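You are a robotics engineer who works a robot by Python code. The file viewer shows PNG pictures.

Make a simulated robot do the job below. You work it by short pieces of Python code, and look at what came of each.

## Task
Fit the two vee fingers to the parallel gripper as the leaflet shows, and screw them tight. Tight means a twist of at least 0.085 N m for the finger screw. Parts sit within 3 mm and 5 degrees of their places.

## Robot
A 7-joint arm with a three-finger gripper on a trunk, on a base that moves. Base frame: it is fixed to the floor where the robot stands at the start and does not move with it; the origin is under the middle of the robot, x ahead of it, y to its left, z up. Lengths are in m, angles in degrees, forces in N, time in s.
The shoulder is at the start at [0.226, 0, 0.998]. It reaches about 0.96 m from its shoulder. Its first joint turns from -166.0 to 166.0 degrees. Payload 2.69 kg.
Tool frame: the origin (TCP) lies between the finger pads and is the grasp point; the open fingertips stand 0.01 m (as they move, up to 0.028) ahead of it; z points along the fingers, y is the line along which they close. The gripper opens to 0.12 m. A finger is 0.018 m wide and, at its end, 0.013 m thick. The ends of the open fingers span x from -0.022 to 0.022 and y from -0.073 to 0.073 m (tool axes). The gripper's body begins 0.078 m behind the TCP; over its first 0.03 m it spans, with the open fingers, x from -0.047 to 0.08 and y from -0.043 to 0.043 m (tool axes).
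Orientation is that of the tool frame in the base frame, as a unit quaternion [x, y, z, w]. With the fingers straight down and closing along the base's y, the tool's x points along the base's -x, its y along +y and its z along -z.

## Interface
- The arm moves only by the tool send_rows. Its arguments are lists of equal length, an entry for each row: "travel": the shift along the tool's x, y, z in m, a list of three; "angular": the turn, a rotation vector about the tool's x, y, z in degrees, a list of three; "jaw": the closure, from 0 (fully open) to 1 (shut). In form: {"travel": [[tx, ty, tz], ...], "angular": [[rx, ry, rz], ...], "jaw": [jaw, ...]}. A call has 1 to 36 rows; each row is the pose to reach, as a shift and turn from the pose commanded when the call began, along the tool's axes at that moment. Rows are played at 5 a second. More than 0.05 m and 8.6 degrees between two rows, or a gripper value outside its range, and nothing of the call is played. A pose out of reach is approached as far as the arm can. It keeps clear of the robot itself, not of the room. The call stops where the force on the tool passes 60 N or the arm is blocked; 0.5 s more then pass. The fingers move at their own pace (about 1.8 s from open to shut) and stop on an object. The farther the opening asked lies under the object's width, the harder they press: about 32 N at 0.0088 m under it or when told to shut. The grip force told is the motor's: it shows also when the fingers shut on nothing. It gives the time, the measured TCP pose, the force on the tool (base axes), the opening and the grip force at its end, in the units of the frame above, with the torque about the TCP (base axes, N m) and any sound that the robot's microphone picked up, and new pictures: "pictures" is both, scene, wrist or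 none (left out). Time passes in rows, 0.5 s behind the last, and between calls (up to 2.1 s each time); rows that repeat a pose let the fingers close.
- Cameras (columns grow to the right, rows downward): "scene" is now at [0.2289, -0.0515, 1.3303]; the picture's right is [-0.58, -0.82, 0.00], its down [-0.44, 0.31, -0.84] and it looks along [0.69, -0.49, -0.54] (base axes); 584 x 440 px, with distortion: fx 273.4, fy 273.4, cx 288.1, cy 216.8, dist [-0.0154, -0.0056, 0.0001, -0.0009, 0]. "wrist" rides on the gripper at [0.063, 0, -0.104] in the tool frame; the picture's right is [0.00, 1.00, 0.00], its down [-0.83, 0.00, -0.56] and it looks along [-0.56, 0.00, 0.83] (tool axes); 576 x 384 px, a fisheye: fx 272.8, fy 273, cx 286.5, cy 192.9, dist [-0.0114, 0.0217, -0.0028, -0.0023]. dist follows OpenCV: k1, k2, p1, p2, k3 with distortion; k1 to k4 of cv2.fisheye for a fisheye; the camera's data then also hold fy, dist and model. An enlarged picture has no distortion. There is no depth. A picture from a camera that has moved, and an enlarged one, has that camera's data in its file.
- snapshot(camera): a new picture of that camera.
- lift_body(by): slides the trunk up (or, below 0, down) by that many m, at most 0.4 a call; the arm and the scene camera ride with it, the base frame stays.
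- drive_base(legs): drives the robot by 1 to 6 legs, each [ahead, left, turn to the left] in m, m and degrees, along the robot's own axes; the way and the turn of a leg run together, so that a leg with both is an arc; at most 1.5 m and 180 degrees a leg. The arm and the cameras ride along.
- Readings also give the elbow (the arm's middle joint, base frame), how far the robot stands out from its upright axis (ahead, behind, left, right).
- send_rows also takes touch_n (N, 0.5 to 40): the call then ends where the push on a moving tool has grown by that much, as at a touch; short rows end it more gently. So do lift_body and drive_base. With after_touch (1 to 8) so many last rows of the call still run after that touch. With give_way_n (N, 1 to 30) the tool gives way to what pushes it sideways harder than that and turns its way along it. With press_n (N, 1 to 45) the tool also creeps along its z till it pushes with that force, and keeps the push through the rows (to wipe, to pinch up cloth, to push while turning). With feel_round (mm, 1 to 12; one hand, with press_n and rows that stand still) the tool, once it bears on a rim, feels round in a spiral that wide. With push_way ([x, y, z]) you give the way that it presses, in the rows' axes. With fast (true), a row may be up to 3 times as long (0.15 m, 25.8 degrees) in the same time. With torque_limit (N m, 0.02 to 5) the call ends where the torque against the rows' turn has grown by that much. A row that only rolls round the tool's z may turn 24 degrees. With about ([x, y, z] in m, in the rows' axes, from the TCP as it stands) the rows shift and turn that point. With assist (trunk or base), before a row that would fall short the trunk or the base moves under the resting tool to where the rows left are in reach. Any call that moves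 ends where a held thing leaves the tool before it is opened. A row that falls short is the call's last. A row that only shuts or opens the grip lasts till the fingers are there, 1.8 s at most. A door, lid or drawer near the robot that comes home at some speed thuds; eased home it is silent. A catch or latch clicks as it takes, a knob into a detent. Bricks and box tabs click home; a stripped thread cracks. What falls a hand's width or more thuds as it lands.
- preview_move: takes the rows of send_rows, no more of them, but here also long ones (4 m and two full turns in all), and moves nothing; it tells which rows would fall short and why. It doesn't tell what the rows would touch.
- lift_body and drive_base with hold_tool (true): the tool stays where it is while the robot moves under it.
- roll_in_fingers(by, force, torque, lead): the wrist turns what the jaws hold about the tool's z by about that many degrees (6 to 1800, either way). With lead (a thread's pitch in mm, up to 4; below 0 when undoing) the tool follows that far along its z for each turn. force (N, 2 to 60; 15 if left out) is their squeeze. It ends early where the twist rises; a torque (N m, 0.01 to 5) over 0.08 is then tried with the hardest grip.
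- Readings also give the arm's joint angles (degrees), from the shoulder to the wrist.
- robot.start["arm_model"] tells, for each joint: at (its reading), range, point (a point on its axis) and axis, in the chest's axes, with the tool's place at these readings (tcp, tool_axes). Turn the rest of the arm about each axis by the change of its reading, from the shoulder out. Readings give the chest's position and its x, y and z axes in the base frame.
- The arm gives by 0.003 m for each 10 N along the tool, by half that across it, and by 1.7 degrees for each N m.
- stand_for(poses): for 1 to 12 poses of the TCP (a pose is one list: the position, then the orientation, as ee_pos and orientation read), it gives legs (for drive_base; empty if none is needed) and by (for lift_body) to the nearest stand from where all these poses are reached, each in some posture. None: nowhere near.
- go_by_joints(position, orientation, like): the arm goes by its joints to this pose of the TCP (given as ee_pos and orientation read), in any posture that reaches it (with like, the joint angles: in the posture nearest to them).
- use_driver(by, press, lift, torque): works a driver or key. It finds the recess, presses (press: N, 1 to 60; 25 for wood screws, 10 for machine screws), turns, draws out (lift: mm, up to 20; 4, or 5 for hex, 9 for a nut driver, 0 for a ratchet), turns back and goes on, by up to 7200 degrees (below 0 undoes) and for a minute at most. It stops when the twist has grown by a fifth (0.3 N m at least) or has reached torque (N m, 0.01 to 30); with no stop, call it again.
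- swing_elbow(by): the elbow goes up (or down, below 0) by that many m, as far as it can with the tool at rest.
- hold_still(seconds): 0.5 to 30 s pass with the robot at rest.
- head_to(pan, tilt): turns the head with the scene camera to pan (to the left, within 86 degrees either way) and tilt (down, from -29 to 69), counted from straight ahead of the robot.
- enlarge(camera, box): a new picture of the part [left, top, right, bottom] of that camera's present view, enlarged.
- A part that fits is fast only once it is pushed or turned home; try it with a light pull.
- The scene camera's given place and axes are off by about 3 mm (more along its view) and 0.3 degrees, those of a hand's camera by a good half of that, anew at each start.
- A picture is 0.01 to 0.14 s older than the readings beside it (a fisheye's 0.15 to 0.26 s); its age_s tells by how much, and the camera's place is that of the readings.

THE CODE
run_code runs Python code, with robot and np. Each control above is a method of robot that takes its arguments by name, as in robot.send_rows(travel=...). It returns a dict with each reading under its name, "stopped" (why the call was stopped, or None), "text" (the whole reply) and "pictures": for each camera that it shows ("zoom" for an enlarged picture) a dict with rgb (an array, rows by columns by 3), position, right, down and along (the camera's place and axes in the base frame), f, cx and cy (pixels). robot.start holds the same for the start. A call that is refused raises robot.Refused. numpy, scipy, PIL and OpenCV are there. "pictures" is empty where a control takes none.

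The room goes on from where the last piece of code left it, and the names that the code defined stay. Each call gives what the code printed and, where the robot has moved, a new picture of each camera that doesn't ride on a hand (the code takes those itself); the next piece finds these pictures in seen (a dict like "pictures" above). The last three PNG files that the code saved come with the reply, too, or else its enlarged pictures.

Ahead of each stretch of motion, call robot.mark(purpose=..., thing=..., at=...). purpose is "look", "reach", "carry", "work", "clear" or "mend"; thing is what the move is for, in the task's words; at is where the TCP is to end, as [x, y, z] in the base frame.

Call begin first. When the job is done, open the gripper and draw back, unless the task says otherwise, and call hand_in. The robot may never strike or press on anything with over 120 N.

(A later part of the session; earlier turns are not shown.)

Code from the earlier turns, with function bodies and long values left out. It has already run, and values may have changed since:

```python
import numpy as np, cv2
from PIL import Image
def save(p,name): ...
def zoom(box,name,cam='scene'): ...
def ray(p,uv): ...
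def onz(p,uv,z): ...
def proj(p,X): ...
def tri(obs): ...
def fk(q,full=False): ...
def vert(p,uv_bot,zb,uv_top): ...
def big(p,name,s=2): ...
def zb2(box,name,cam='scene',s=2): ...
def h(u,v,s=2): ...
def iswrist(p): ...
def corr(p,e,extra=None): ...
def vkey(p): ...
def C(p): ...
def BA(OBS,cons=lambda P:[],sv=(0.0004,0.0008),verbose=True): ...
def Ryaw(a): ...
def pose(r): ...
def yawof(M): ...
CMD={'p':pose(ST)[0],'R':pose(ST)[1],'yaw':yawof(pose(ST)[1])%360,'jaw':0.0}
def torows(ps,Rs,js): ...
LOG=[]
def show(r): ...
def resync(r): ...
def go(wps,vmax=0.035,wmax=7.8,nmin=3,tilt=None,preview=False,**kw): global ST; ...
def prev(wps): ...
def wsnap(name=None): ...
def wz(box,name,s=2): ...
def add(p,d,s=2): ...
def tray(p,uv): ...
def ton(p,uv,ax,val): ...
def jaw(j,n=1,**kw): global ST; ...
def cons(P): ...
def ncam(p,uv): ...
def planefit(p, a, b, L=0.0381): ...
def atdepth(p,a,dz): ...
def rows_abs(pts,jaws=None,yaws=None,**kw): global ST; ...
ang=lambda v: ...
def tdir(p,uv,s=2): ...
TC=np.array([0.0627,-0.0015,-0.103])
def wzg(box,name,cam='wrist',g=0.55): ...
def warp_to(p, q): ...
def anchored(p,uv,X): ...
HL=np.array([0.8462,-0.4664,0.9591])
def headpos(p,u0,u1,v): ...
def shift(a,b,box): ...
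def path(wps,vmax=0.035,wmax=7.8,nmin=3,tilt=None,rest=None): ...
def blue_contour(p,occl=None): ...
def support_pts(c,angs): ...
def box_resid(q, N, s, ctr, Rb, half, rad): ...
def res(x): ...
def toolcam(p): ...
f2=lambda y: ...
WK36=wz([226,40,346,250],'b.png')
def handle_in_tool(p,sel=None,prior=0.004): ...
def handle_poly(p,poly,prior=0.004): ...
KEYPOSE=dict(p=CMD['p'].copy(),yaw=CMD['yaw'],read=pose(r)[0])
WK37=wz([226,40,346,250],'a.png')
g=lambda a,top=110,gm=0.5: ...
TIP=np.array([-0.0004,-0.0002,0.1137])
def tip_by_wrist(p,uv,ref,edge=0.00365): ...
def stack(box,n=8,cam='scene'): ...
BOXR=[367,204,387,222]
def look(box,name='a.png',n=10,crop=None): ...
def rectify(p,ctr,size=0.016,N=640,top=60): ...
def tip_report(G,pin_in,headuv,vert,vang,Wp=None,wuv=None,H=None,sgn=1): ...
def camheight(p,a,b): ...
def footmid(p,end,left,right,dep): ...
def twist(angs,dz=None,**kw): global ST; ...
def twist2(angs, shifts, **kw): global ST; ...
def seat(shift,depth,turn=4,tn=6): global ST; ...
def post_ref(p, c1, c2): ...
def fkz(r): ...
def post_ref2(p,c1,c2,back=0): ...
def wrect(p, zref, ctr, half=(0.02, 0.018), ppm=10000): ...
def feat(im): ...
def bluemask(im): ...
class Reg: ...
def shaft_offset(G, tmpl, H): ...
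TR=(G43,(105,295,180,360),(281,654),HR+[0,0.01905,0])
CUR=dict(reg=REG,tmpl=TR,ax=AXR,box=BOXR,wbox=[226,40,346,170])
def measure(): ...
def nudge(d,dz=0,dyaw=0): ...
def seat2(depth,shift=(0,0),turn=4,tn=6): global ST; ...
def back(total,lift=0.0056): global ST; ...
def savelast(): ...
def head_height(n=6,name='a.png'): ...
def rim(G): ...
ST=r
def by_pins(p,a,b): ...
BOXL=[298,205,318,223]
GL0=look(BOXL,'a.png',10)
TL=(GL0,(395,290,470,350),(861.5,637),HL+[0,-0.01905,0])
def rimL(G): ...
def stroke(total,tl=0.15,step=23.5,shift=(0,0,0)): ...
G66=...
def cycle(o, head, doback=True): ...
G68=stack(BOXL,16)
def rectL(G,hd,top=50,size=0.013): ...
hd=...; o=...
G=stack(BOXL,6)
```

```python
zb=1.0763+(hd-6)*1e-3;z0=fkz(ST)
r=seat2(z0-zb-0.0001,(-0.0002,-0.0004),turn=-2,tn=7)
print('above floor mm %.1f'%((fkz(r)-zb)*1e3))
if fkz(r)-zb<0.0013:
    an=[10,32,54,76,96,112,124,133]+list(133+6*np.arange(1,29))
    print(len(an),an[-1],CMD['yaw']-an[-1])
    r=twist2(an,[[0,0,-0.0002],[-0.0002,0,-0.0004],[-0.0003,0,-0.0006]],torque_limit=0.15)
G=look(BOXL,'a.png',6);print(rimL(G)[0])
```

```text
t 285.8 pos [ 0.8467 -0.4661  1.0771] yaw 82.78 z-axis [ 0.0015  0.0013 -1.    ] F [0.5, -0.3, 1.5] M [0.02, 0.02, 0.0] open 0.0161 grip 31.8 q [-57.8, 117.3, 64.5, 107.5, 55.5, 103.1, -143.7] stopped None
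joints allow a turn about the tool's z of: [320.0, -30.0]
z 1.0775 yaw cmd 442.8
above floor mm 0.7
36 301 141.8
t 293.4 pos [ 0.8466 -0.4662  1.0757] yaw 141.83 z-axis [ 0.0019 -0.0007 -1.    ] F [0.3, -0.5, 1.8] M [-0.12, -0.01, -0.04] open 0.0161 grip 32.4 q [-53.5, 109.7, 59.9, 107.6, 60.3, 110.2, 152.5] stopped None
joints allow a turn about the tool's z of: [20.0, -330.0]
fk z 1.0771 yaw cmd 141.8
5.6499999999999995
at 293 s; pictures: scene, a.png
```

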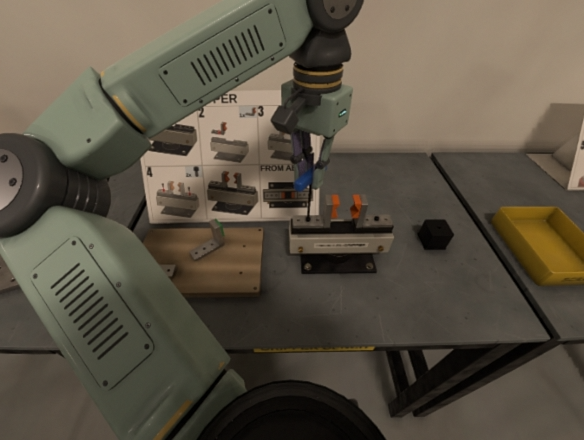

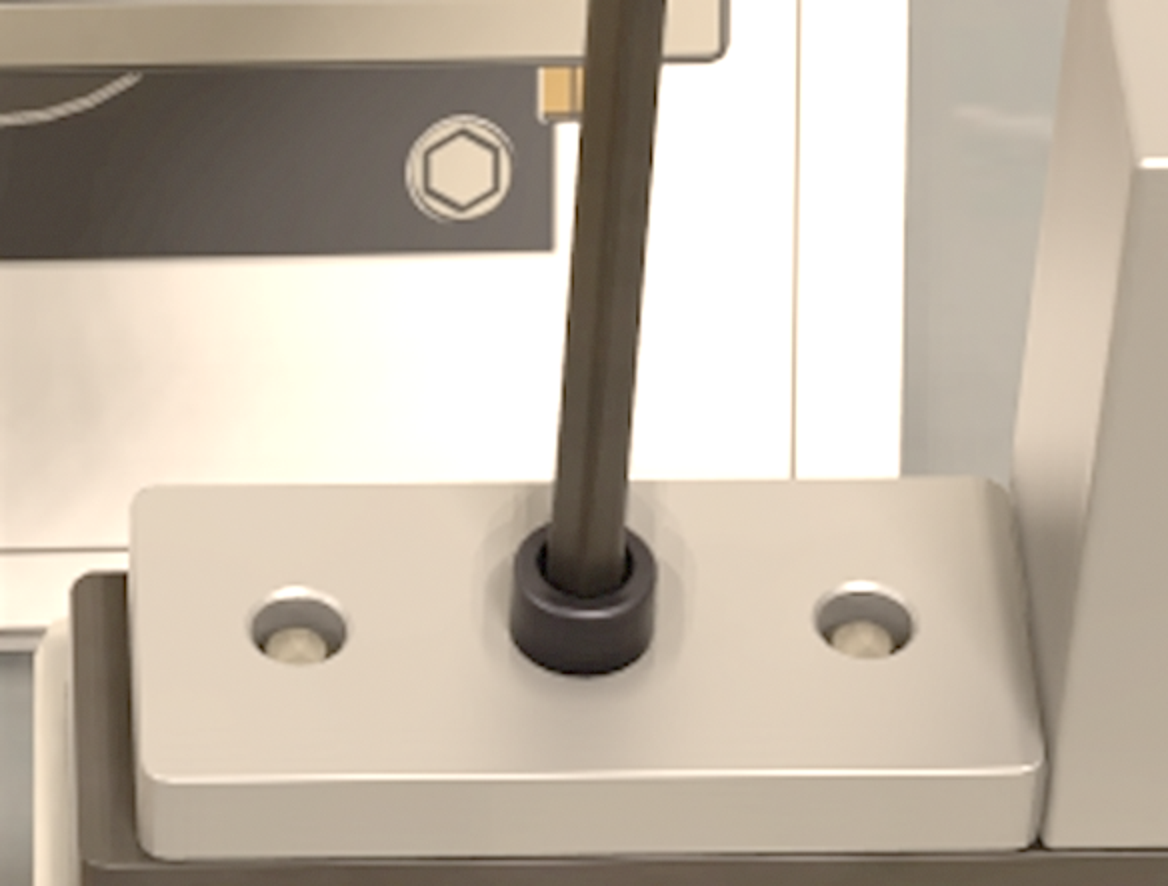

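```python
def anch(G,tm):
    T,box,uv0,X0=tm;gr=lambda p:np.asarray(p['rgb'],np.float32).mean(-1)
    x0,y0,x1,y1=box;rs=cv2.matchTemplate(gr(G),gr(T)[y0:y1,x0:x1],cv2.TM_CCOEFF_NORMED);_,_,_,(bx,by)=cv2.minMaxLoc(rs)
    sub=lambda a,b,c:(a-c)/(2*(a-2*b+c));dx=bx-x0+sub(*rs[by,bx-1:bx+2]);dy=by-y0+sub(*rs[by-1:by+2,bx])
    q=anchored(G,(uv0[0]+2*dx,uv0[1]+2*dy),X0)[0];q['rgb']=G['rgb'];return q
GA=stack(BOXL,10);GB=stack(BOXR,10)
ims=[rectify(anch(GA,TL),HL,size=0.05,N=1000,top=130)[300:700],rectify(anch(GB,TR),np.array([0.8464,-0.60325,0.959]),size=0.05,N=1000,top=130)[300:700]]
im=np.vstack(ims).copy()
for y0 in (200,600):
    cv2.circle(im,(500,y0),100,(255,0,0),1)
    for x in (500-381,500+381): cv2.circle(im,(x,y0),70,(255,0,0),1)
Image.fromarray(im).save('a.png')
Image.fromarray(g(GB['rgb'],120,0.55)).resize((1168,880),Image.BICUBIC).save('b.png')
```

```text
at 293 s; pictures: a.png, b.png
```

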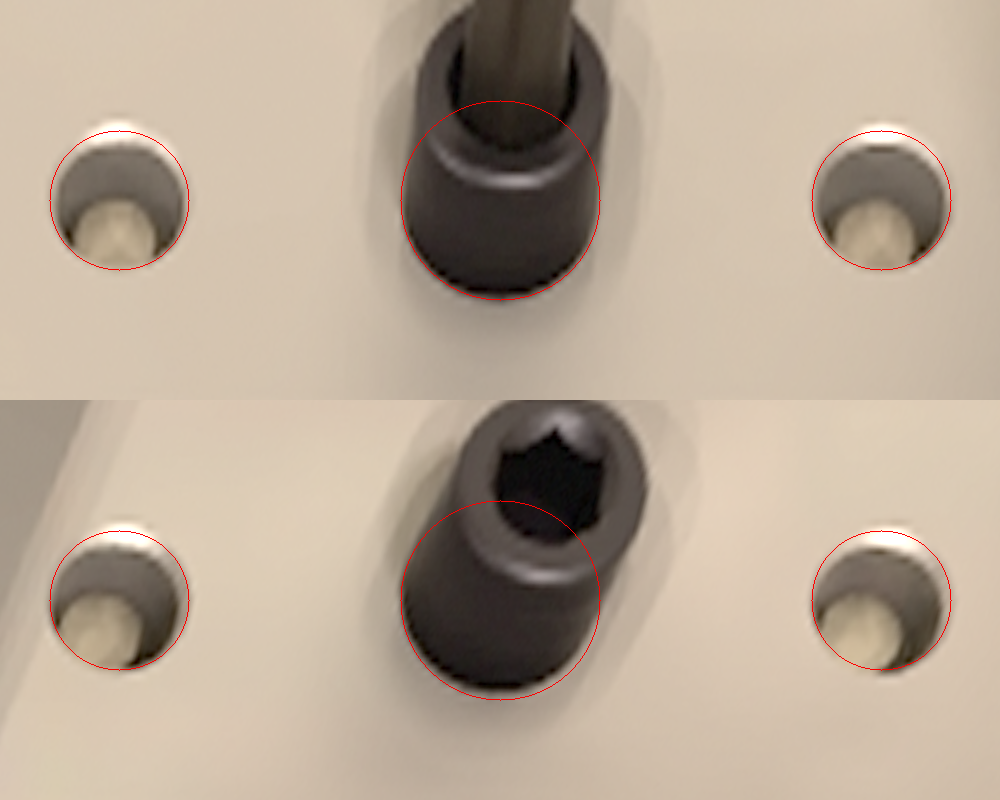

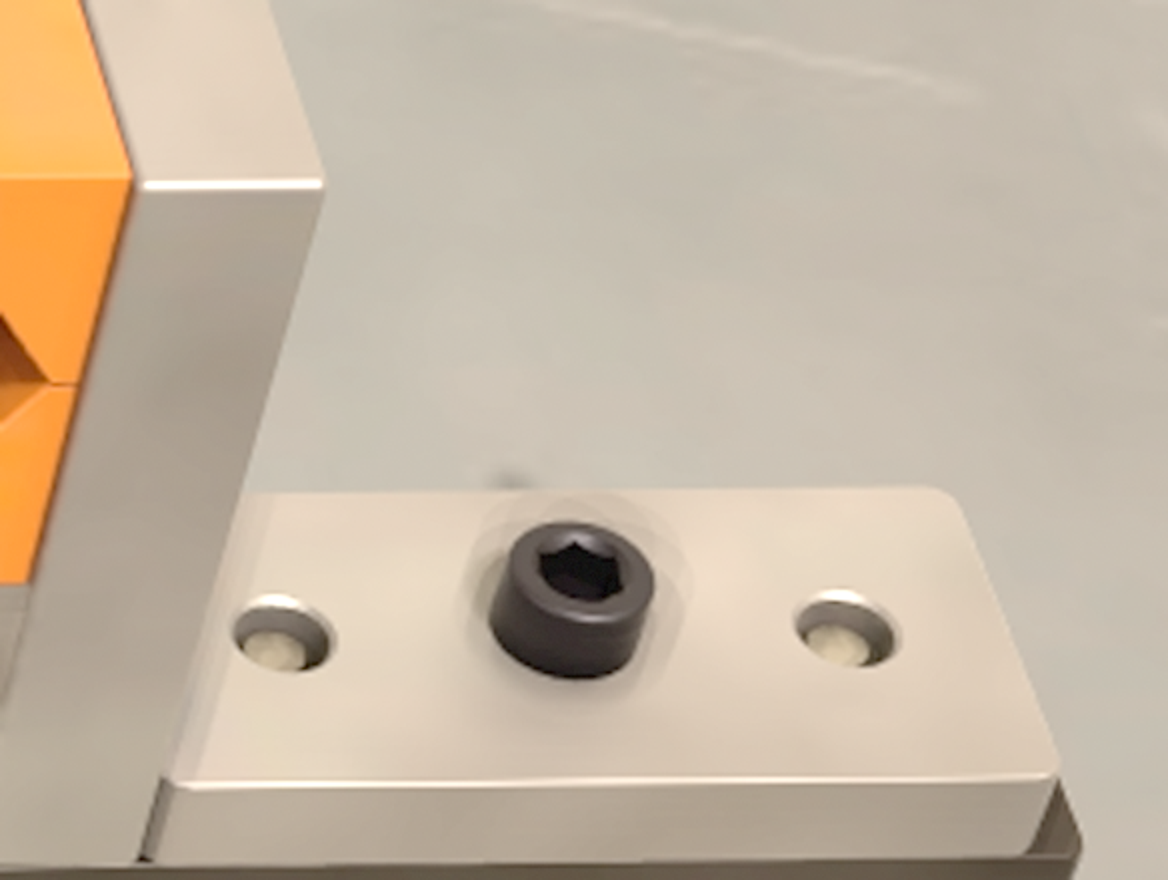

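```python
for r_ in LOG:
    for l in r_['text'].split('\n'):
        if any(w in l.lower() for w in ('sound','crack','click','thud','heard','microphone')): print(r_['time_s'],l)
print(sorted({k for r_ in LOG for k in r_}))
GC=stack([296,214,322,232],8);GD=stack([364,213,390,231],8)
Image.fromarray(np.vstack([g(GC['rgb'],120,0.55),g(GD['rgb'],120,0.55)])).resize((1168,1760),Image.BICUBIC).save('a.png')
```

```text
['chest axes', 'chest position', 'ee_pos', 'elbow', 'ft_force', 'grip_force', 'head pan, tilt', 'joint angles', "joints allow a turn about the tool's z of", 'mean force', 'moment', 'opening', 'orientation', 'pictures', 'robot x, y, heading', 'stands out', 'stopped', 'stopped in row 10', 'stopped in row 11', 'stopped in row 6', 'stopped in row 7', 'stopped in row 8', 'stopped in row 9', 'text', 'time_s', 'trunk travel left (down, up)', 'turned']
at 293 s; pictures: a.png
```

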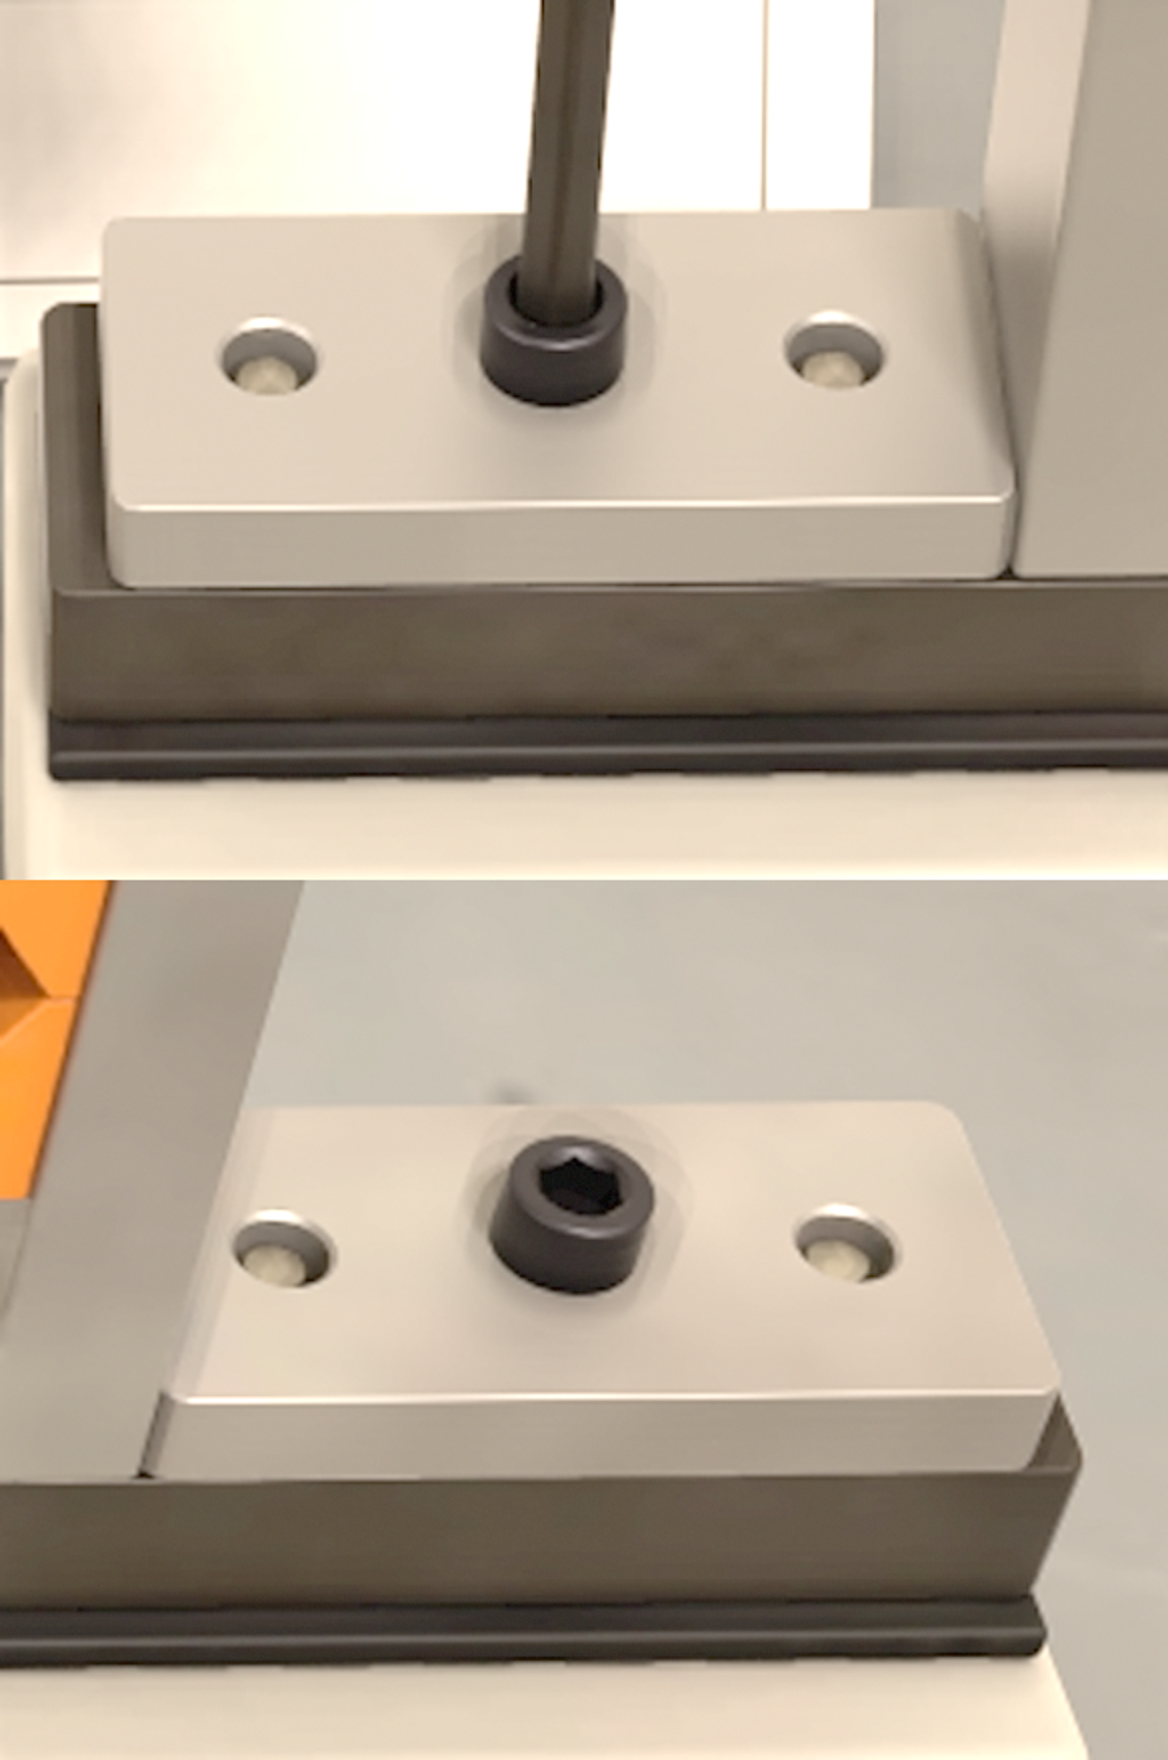

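```python
r=back(306,0.0052)
o=measure();G=CUR['G'];print('rim',rimL(G)[0]);hd=6.0
if np.linalg.norm(o)>0.001:
    nudge(-0.8*o,dz=-0.0007,dyaw=1);o=measure()
Image.fromarray(rectL(stack(BOXL,6),5.3,70)).save('c.png')
if np.linalg.norm(o)<0.0012:
    zb=1.0763;z0=fkz(ST)
    r=seat2(z0-zb-0.0001,tuple(-o),turn=-2,tn=7)
    print('above floor mm %.1f'%((fkz(r)-zb)*1e3))
    if fkz(r)-zb<0.0013:
        an=[4,9]+list(9+5*np.arange(1,35))
        r=twist2(an,[[0,0,-0.0002],[0,0,-0.0004]],torque_limit=0.15)
G=look(BOXL,'a.png',6);print(rimL(G)[0])
```

```text
t 297.5 pos [ 0.8477 -0.4653  1.0806] yaw 87.41 z-axis [-0.0014  0.0014 -1.    ] F [-0.1, 0.0, -1.1] M [0.04, -0.01, 0.01] open 0.0161 grip 31.6 q [-58.5, 119.5, 65.2, 106.8, 54.0, 102.0, -147.2] stopped None
joints allow a turn about the tool's z of: [320.0, -20.0]
z 1.0813 yaw cmd 447.8
offset mm: wrist [0.65 0.14] cc 0.93 scene side -0.47 fused [0.68 0.42]
rim 5.7
t 299.1 pos [ 0.8459 -0.4653  1.0776] yaw 89.51 z-axis [ 0.0057 -0.     -1.    ] F [0.8, -0.6, -0.3] M [-0.02, -0.15, 0.0] open 0.0161 grip 31.9 q [-59.2, 119.6, 65.4, 107.8, 54.0, 100.9, -149.2] stopped None
joints allow a turn about the tool's z of: [330.0, -20.0]
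z 1.0777 yaw cmd 449.8
above floor mm 1.4
5.7
at 299 s; pictures: scene, c.png, a.png
```

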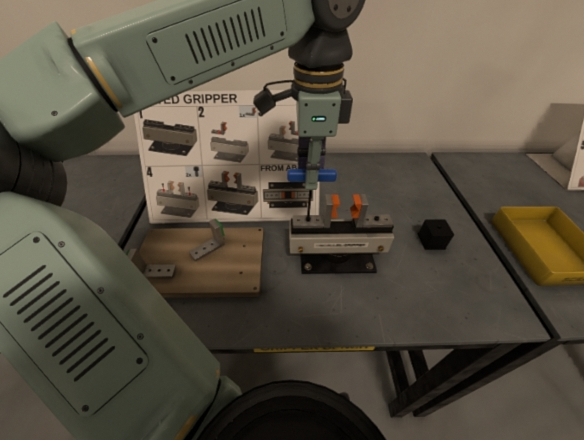

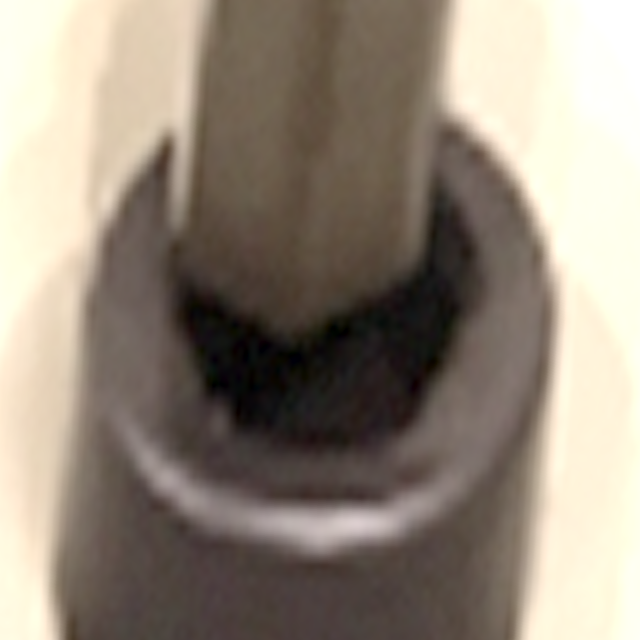

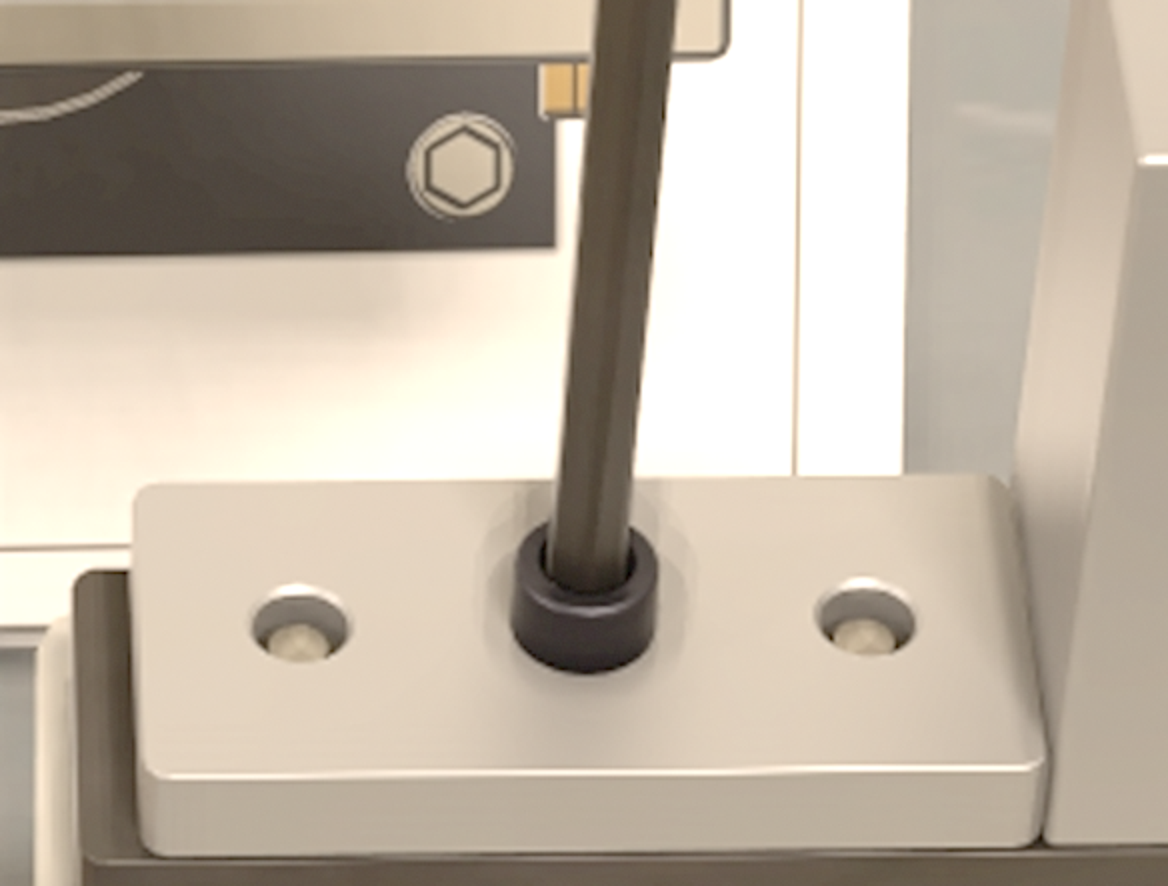

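```python
an=[0,2,5,9]+list(9+5*np.arange(1,33))
r=twist2(an,[[0.0002,0,-0.0006],[0.0004,0,-0.0012],[0.0004,0,-0.0015]],torque_limit=0.15)
print(r['text'])
G=look(BOXL,'a.png',6);print(rimL(G)[0])
```

```text
t 305.5 pos [ 0.8453 -0.4669  1.0761] yaw 7.22 z-axis [ 0.0021 -0.0019 -1.    ] F [-0.6, -0.1, 0.3] M [0.03, 0.07, 0.04] open 0.0161 grip 32.0 q [-53.8, 110.5, 60.4, 107.5, 59.8, 109.5, -72.6] stopped stopped in row 20: the torque grew by the amount asked; the commanded pose is now the measured one
joints allow a turn about the tool's z of: [240.0, -100.0]
stopped in row 20: the torque grew by the amount asked; the commanded pose is now the measured one
fk z 1.0765 yaw cmd 367.2
time_s: 305.5
ee_pos: [0.8453, -0.4669, 1.0761]
orientation: [0.998, 0.063, 0.001, 0.001]
ft_force: [-0.6, -0.1, 0.3]
moment: [0.03, 0.07, 0.04]
opening: 0.0161
grip_force: 32.0
joint angles: [-53.8, 110.5, 60.4, 107.5, 59.8, 109.5, -72.6]
elbow: [0.6774, -0.1784, 1.1741]
joints allow a turn about the tool's z of: [240.0, -100.0]
trunk travel left (down, up): [-0.608, 0.005]
robot x, y, heading: [0.2297, -0.4199, -1.0]
stands out: [0.705, 0.306, 0.316, 0.306]
chest position: [0.3564, -0.4202, 1.0319]
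chest axes: [[0.9999, -0.0155, 0.0], [0.0155, 0.9999, 0.0], [0.0, 0.0, 1.0]]
head pan, tilt: [-0.1, 44.9]
stopped in row 20: the torque grew by the amount asked; the commanded pose is now the measured one
5.549999999999999
at 305 s; pictures: scene, a.png
```

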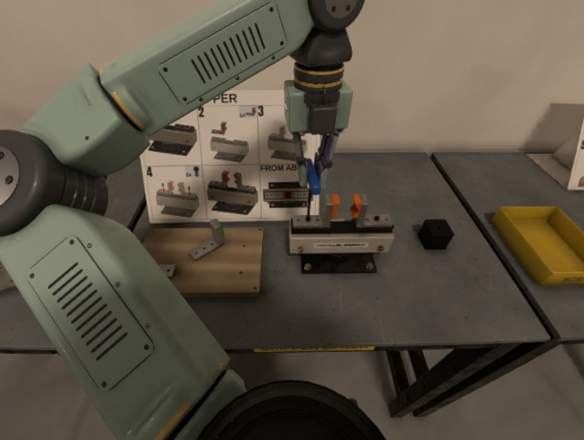

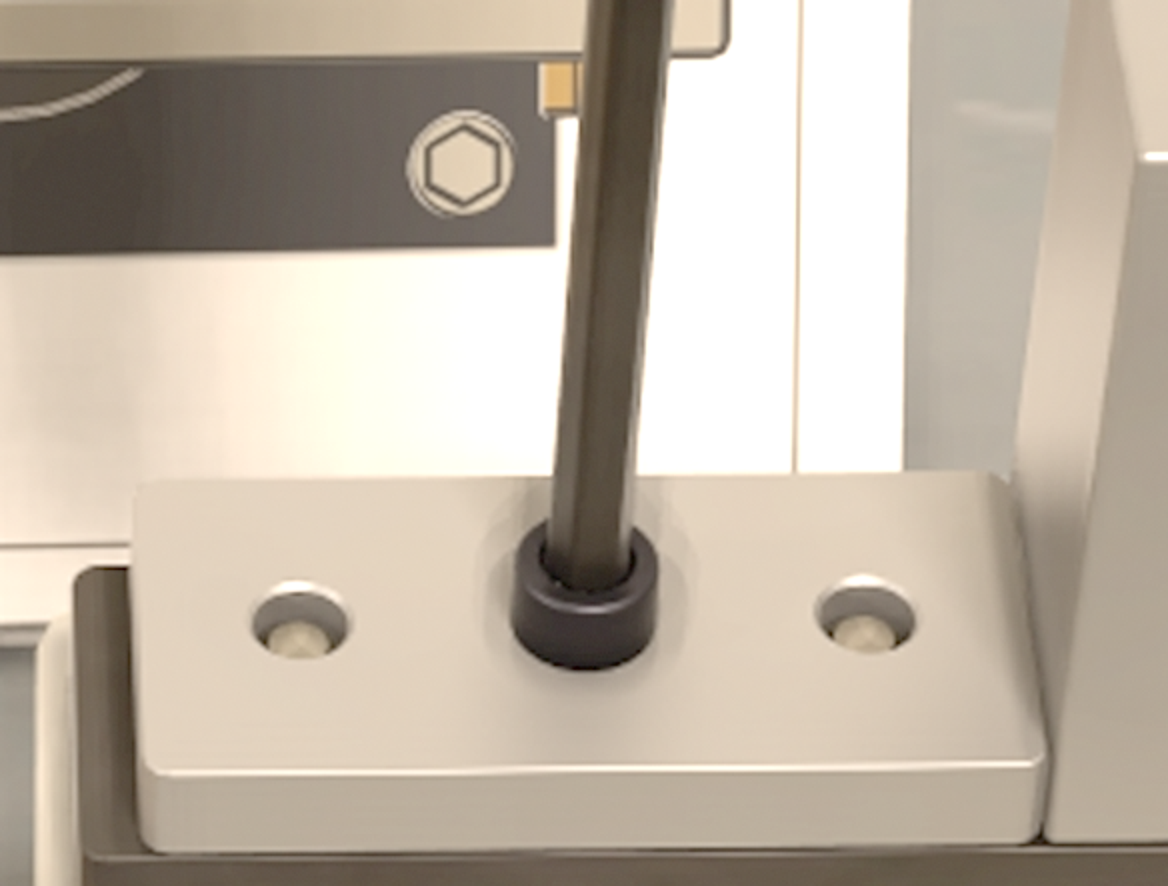

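```python
resync(ST)
r=twist2([1.5,3,4.5,4.5,4.5],[[0,0,0]],torque_limit=0.22)
print(r['text'])
```

```text
t 307.3 pos [ 0.8453 -0.467   1.0761] yaw 2.75 z-axis [ 0.    -0.002 -1.   ] F [-1.9, 0.8, 1.4] M [0.02, 0.19, 0.08] open 0.0161 grip 31.8 q [-53.4, 109.8, 59.9, 107.5, 60.3, 110.3, -68.5] stopped None
mean force: [-1.0, -0.04, 0.06]
joints allow a turn about the tool's z of: [240.0, -110.0]
fk z 1.0769 yaw cmd 362.7
time_s: 307.3
ee_pos: [0.8453, -0.467, 1.0761]
orientation: [1.0, 0.024, 0.0, 0.001]
ft_force: [-1.9, 0.8, 1.4]
mean force: [-1.0, -0.04, 0.06]
moment: [0.02, 0.19, 0.08]
opening: 0.0161
grip_force: 31.8
joint angles: [-53.4, 109.8, 59.9, 107.5, 60.3, 110.3, -68.5]
elbow: [0.6804, -0.1776, 1.1673]
joints allow a turn about the tool's z of: [240.0, -110.0]
trunk travel left (down, up): [-0.608, 0.005]
robot x, y, heading: [0.2297, -0.4199, -1.0]
stands out: [0.705, 0.306, 0.316, 0.306]
chest position: [0.3563, -0.4202, 1.032]
chest axes: [[0.9999, -0.0155, 0.0], [0.0155, 0.9999, 0.0], [0.0, 0.0, 1.0]]
head pan, tilt: [-0.1, 44.9]
at 307 s; pictures: scene
```

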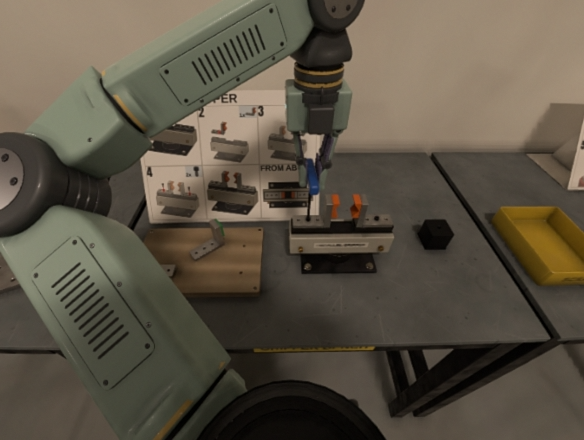

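```python
r=twist2([3,6,9,12],[[-0.0002,0,0],[-0.0004,0,0]],torque_limit=0.2)
print(r['text'])
```

```text
t 308.4 pos [ 0.8452 -0.4671  1.0762] yaw -9.06 z-axis [ 0.0018 -0.0022 -1.    ] F [-1.2, -0.4, -1.0] M [0.05, 0.2, 0.22] open 0.0161 grip 31.9 q [-53.8, 110.4, 60.4, 107.6, 60.0, 109.6, -56.4] stopped None
joints allow a turn about the tool's z of: [230.0, -120.0]
fk z 1.0765 yaw cmd 350.7
time_s: 308.4
ee_pos: [0.8452, -0.4671, 1.0762]
orientation: [0.997, -0.079, 0.001, 0.001]
ft_force: [-1.2, -0.4, -1.0]
moment: [0.05, 0.2, 0.22]
opening: 0.0161
grip_force: 31.9
joint angles: [-53.8, 110.4, 60.4, 107.6, 60.0, 109.6, -56.4]
elbow: [0.683, -0.1747, 1.1745]
joints allow a turn about the tool's z of: [230.0, -120.0]
trunk travel left (down, up): [-0.608, 0.005]
robot x, y, heading: [0.2297, -0.4199, -1.0]
stands out: [0.705, 0.306, 0.316, 0.306]
chest position: [0.3554, -0.4202, 1.0325]
chest axes: [[0.9999, -0.0154, 0.0001], [0.0154, 0.9999, 0.0], [-0.0001, 0.0, 1.0]]
head pan, tilt: [-0.1, 44.9]
at 308 s; pictures: scene
```

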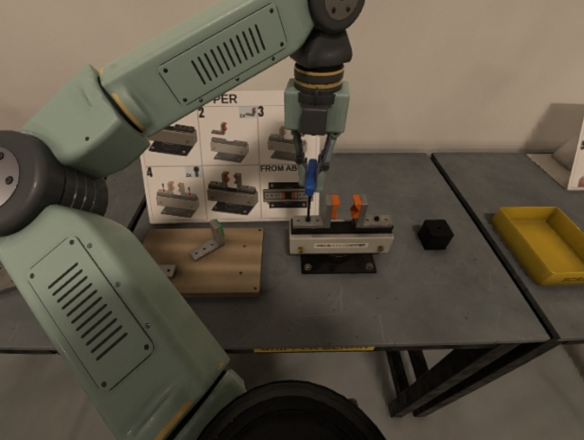

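```python
GK=look([415,215,455,255],'a.png',8)
print(KEYPOSE if not isinstance(KEYPOSE,dict) else {k:v for k,v in KEYPOSE.items() if k in('p','yaw','cmd','ee_pos','jaw')})
Image.fromarray(np.hstack([g(WK36['rgb'],120,0.6),g(WK37['rgb'],120,0.6)])).save('b.png')
print(WK36['_st']['ee_pos'],WK36['_st']['opening'],WK37['_st']['ee_pos'],WK37['_st']['opening'])
```

```text
{'p': array([ 0.8743, -0.7665,  0.973 ]), 'yaw': np.float64(269.8)}
[0.8743, -0.7667, 0.9722] 0.0278 [0.8743, -0.7667, 0.9721] 0.0161
at 308 s; pictures: a.png, b.png
```

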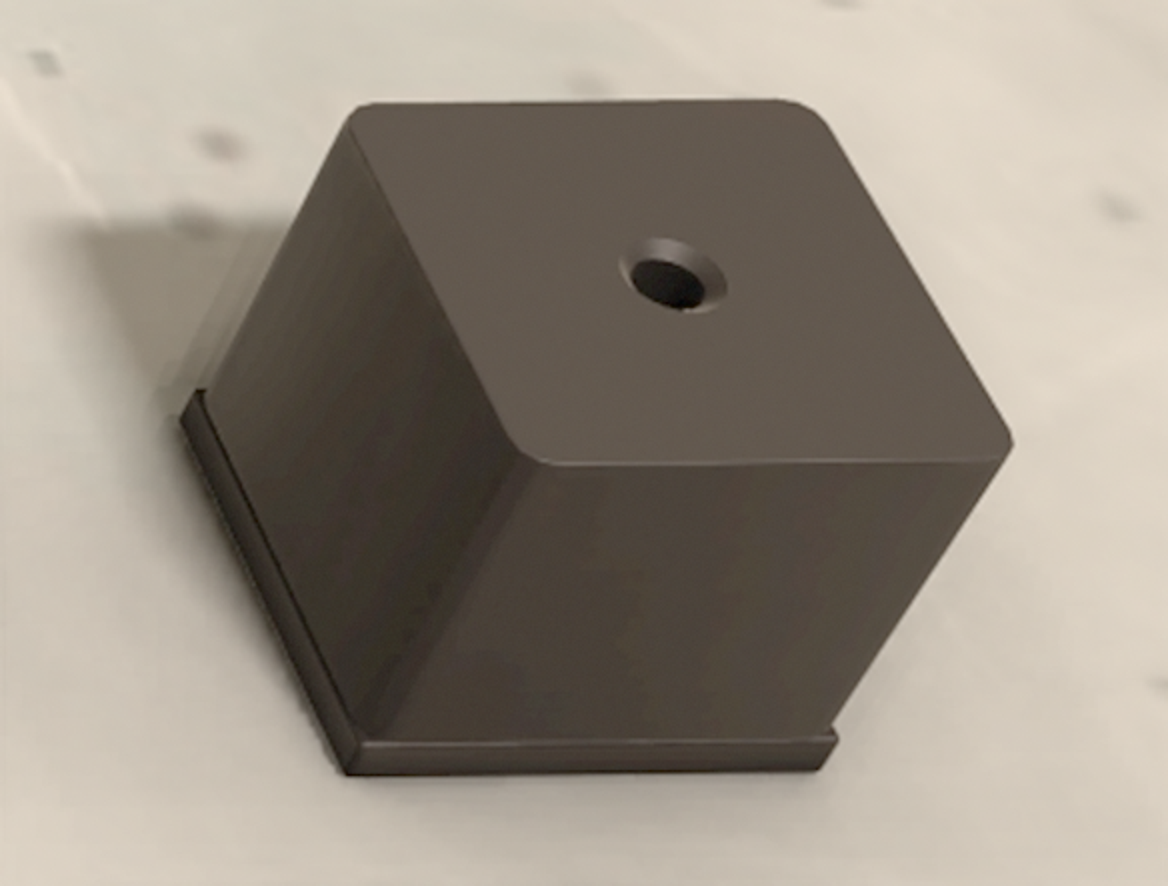

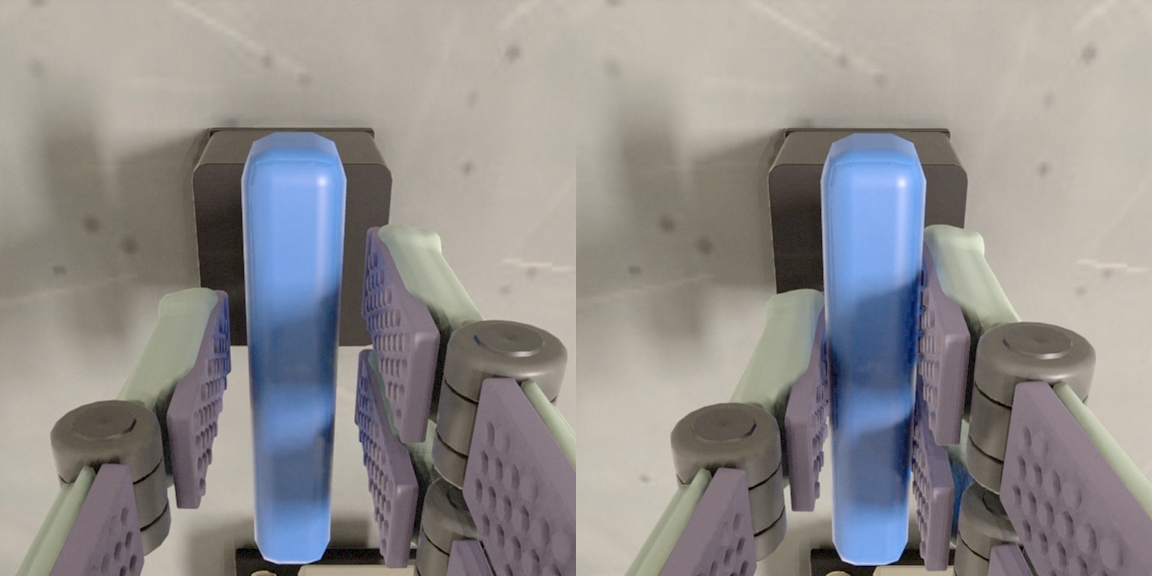

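```python
print('hole',onz(C(GK),h(672.5,275.5),0.899),[onz(C(GK),h(*u),0.899) for u in((530,463),(1008,460),(352,108),(812,101))])
c=CMD['p'].copy();y0=CMD['yaw']
wps=[(c+[0,0,0.0004],y0+7,1),(c+[0,0,0.008],y0+8,1),((c[0],c[1]-0.002,1.118),y0+2,1),((0.847,-0.490,1.141),y0-8,1),((0.855,-0.580,1.141),y0-30,1),((0.868,-0.70,1.10),290,1),((0.8743,-0.762,1.05),273,1),((0.8745,-0.7665,1.019),269.8,1)]
Q=go(wps,preview=True,vmax=0.03)
print(np.round(Q,4))
```

```text
hole [ 0.8769 -0.7676  0.899 ] [array([ 0.8521, -0.7432,  0.899 ]), array([ 0.8517, -0.7905,  0.899 ]), array([ 0.9011, -0.7439,  0.899 ]), array([ 0.9013, -0.7923,  0.899 ])]
19 rows
every row is in reach
[[  0.8449  -0.4669   1.0761 353.2826   1.    ]
 [  0.8449  -0.4669   1.0786 358.2806   1.    ]
 [  0.8449  -0.4679   1.1081 355.2855   1.    ]
 [  0.8457  -0.4773   1.1338 347.669    1.    ]
 [  0.8478  -0.4982   1.141  339.9952   1.    ]
 [  0.8503  -0.5269   1.141  332.6911   1.    ]
 [  0.8528  -0.5563   1.141  326.2073   1.    ]
 [  0.8556  -0.5857   1.1409 319.2932   1.    ]
 [  0.8586  -0.6147   1.1363 312.0164   1.    ]
 [  0.8617  -0.6426   1.1272 304.9391   1.    ]
 [  0.8647  -0.6694   1.1154 298.0259   1.    ]
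 [  0.8675  -0.6957   1.1022 291.1461   1.    ]
 [  0.8703  -0.7216   1.0884 284.4917   1.    ]
 [  0.8728  -0.7459   1.0719 278.2904   1.    ]
 [  0.8743  -0.7625   1.0482 272.7078   1.    ]
 [  0.8745  -0.766    1.0288 270.5303   1.    ]
 [  0.8745  -0.7665   1.019  269.8      1.    ]
 [  0.8745  -0.7665   1.019  269.8      1.    ]
 [  0.8745  -0.7665   1.019  269.8      1.    ]]
at 308 s; pictures: scene
```

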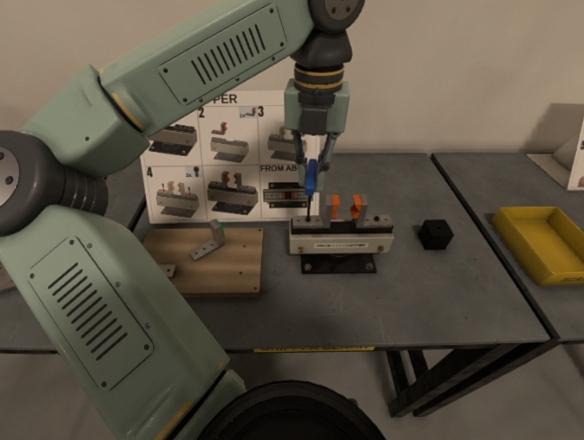

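```python
pts=[c,c+[0,0,0.0005],c+[0,0,0.003],c+[0,0,0.008],c+[0,0,0.018]]+[q[:3] for q in Q[2:]]
yw=[y0+4,y0+8,y0+10,y0+10,y0+8]+[q[3] for q in Q[2:]]
robot.mark(purpose='carry',thing='hex key back to its block',at=[0.8743,-0.7665,0.973])
Rs=[Ryaw(y) for y in yw]
r=robot.send_rows(**torows(pts,Rs,[1.0]*len(pts)));ST=r;LOG.append(r);CMD.update(p=np.array(pts[-1]),R=Rs[-1],yaw=yw[-1]);show(r)
if r['stopped']: resync(r)
p_,M_=pose(r);print('tip',p_+M_@TIP)
GK2=look([415,215,455,255],'a.png',6)
WK70=robot.enlarge(camera='wrist',box=[226,40,346,250])['pictures']['zoom'];WK70['_w']=True;WK70['_st']=ST
Image.fromarray(g(WK70['rgb'],120,0.6)).resize((1152,1152),Image.BICUBIC).save('b.png')
```

```text
t 312.9 pos [ 0.8748 -0.7682  1.0185] yaw -89.84 z-axis [ 0.0042  0.0014 -1.    ] F [0.2, -0.7, 0.1] M [-0.02, -0.01, -0.01] open 0.0161 grip 31.5 q [-5.4, 108.2, 76.5, 82.8, 73.3, 105.1, 7.3] stopped None
mean force: [0.33, 0.19, -1.13]
joints allow a turn about the tool's z of: [160.0, -180.0]
tip [ 0.8755 -0.7676  0.9048]
at 313 s; pictures: scene, a.png, b.png
```

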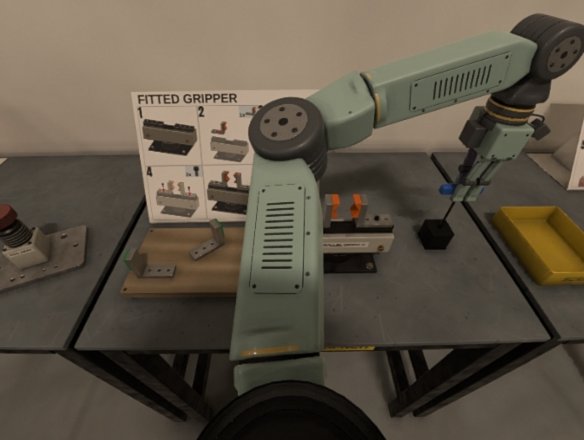

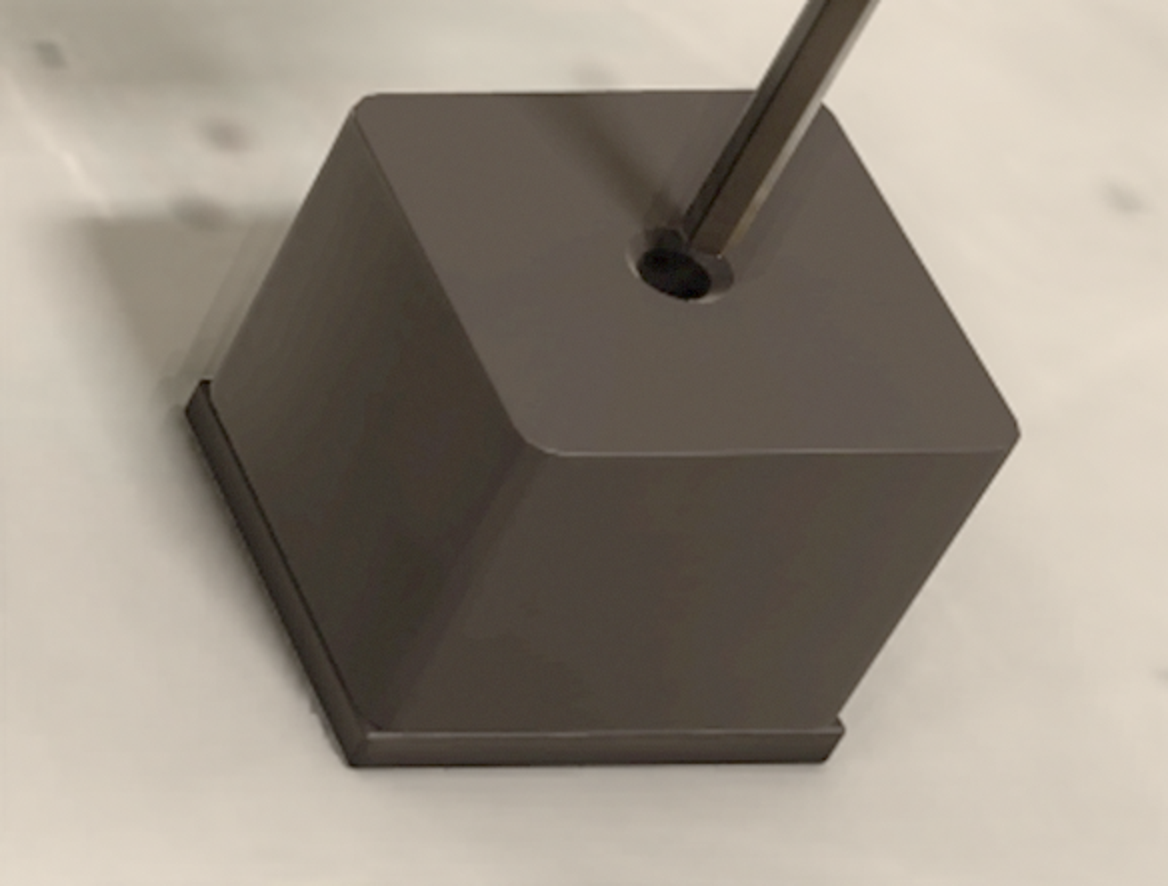

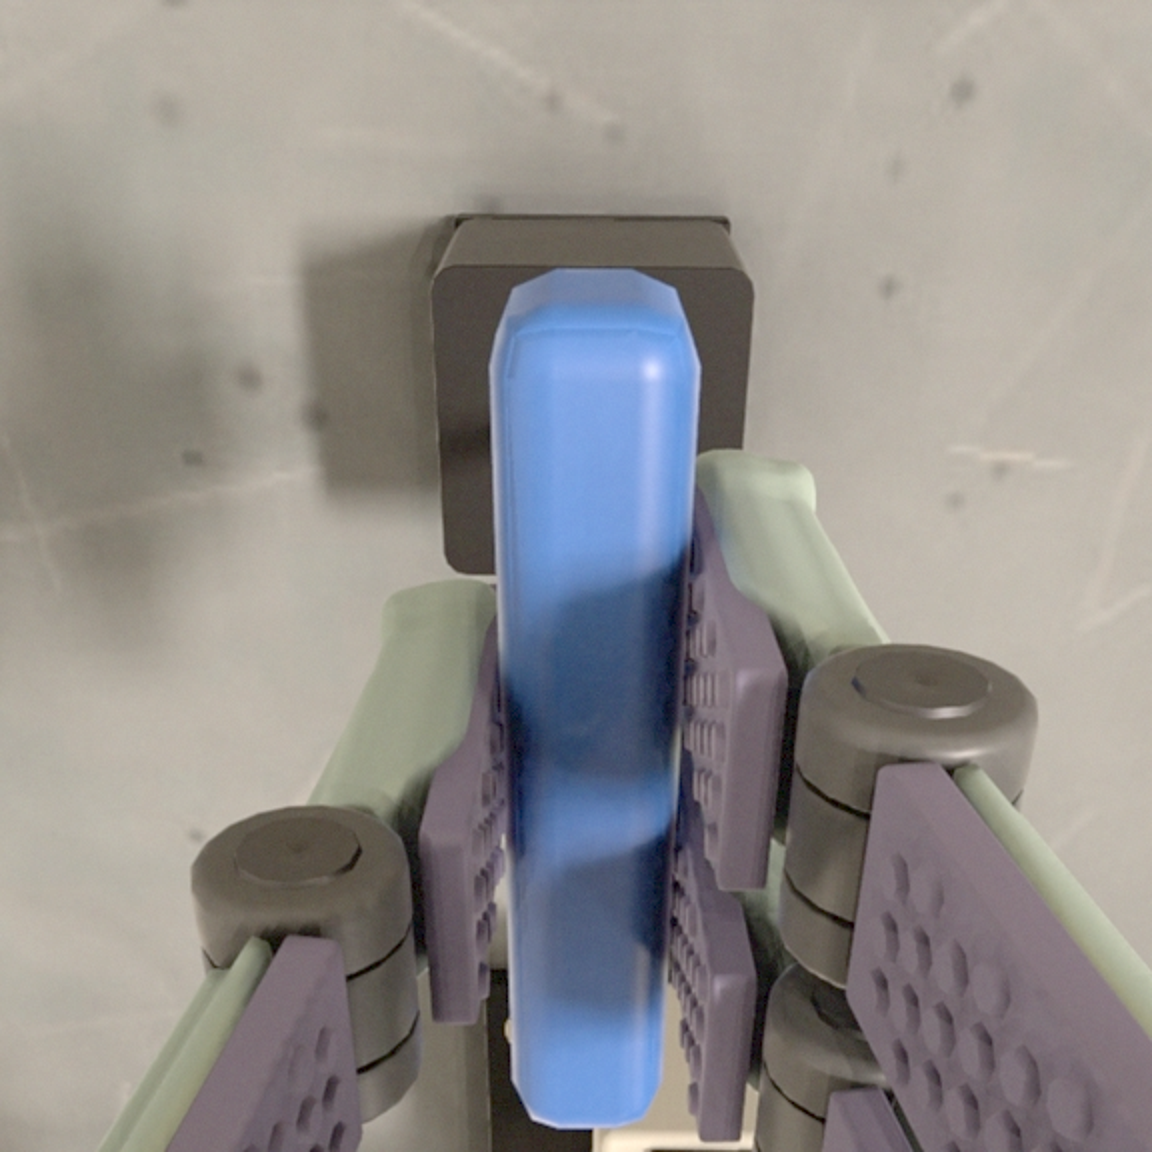

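```python
def blk(p,far,left,right,near,s):
    t,M=pose(p['_st']);dep=C(p)['position'][2]-0.899
    f=lambda uv:(lambda d:M@TC+d*dep/-d[2]-M@TIP)(M@tdir(p,uv,s))
    F,L,Rr,N=[f(u) for u in (far,left,right,near)]
    print('block centre from tip: x %.2f y %.2f; size %.1f %.1f'%((L[0]+Rr[0])/2*1e3,(F[1]+N[1])/2*1e3,(L[0]-Rr[0])*1e3,(N[1]-F[1])*1e3))
blk(WK70,(490,265.5),(435,400),(747,400),(480,574),2)
blk(WK36,(230,163.5),(195.5,220),(390,220),(240,345.5),1)
qk,_=anchored(GK2,(680,265.5),np.array([0.8769,-0.7676,0.899]))
for z in (0.904,0.905): print(z,(onz(qk,h(703,240),z)-[0.8769,-0.7676,z])*1e3)
```

```text
block centre from tip: x -1.06 y 1.08; size 50.5 50.0
block centre from tip: x -0.03 y 0.23; size 50.7 50.3
0.904 [-1.1381  0.1195  0.    ]
0.905 [-2.0615  0.9024  0.    ]
at 313 s; pictures: none, as the robot has not moved
```

```python
xy=[(0.8742,-0.7661),(0.8740,-0.7659),(0.8740,-0.7659),(0.8741,-0.7661),(0.8742,-0.7663)]+[(0.8743,-0.7665)]*7
zs=[1.0175,1.0145,1.0105,1.006,1.001,0.996,0.991,0.986,0.981,0.977,0.9742,0.9732]
r=rows_abs([(x,y,z) for (x,y),z in zip(xy,zs)],touch_n=8)
if r['stopped']: resync(r)
WK71=robot.enlarge(camera='wrist',box=[226,40,346,250])['pictures']['zoom']
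Image.fromarray(np.hstack([g(WK37['rgb'],120,0.6),g(WK71['rgb'],120,0.6)])).save('b.png')
```

```text
t 315.6 pos [ 0.8748 -0.7655  0.9738] yaw -90.00 z-axis [ 0.0014  0.0014 -1.    ] F [-1.0, 0.2, -0.8] M [0.05, 0.09, 0.01] open 0.0161 grip 31.9 q [-6.8, 104.8, 79.1, 87.0, 75.6, 101.5, 6.1] stopped None
joints allow a turn about the tool's z of: [160.0, -180.0]
cmd [ 0.8743 -0.7665  0.9732] err mm [0.5 1.  0.6]
at 316 s; pictures: scene, b.png
```

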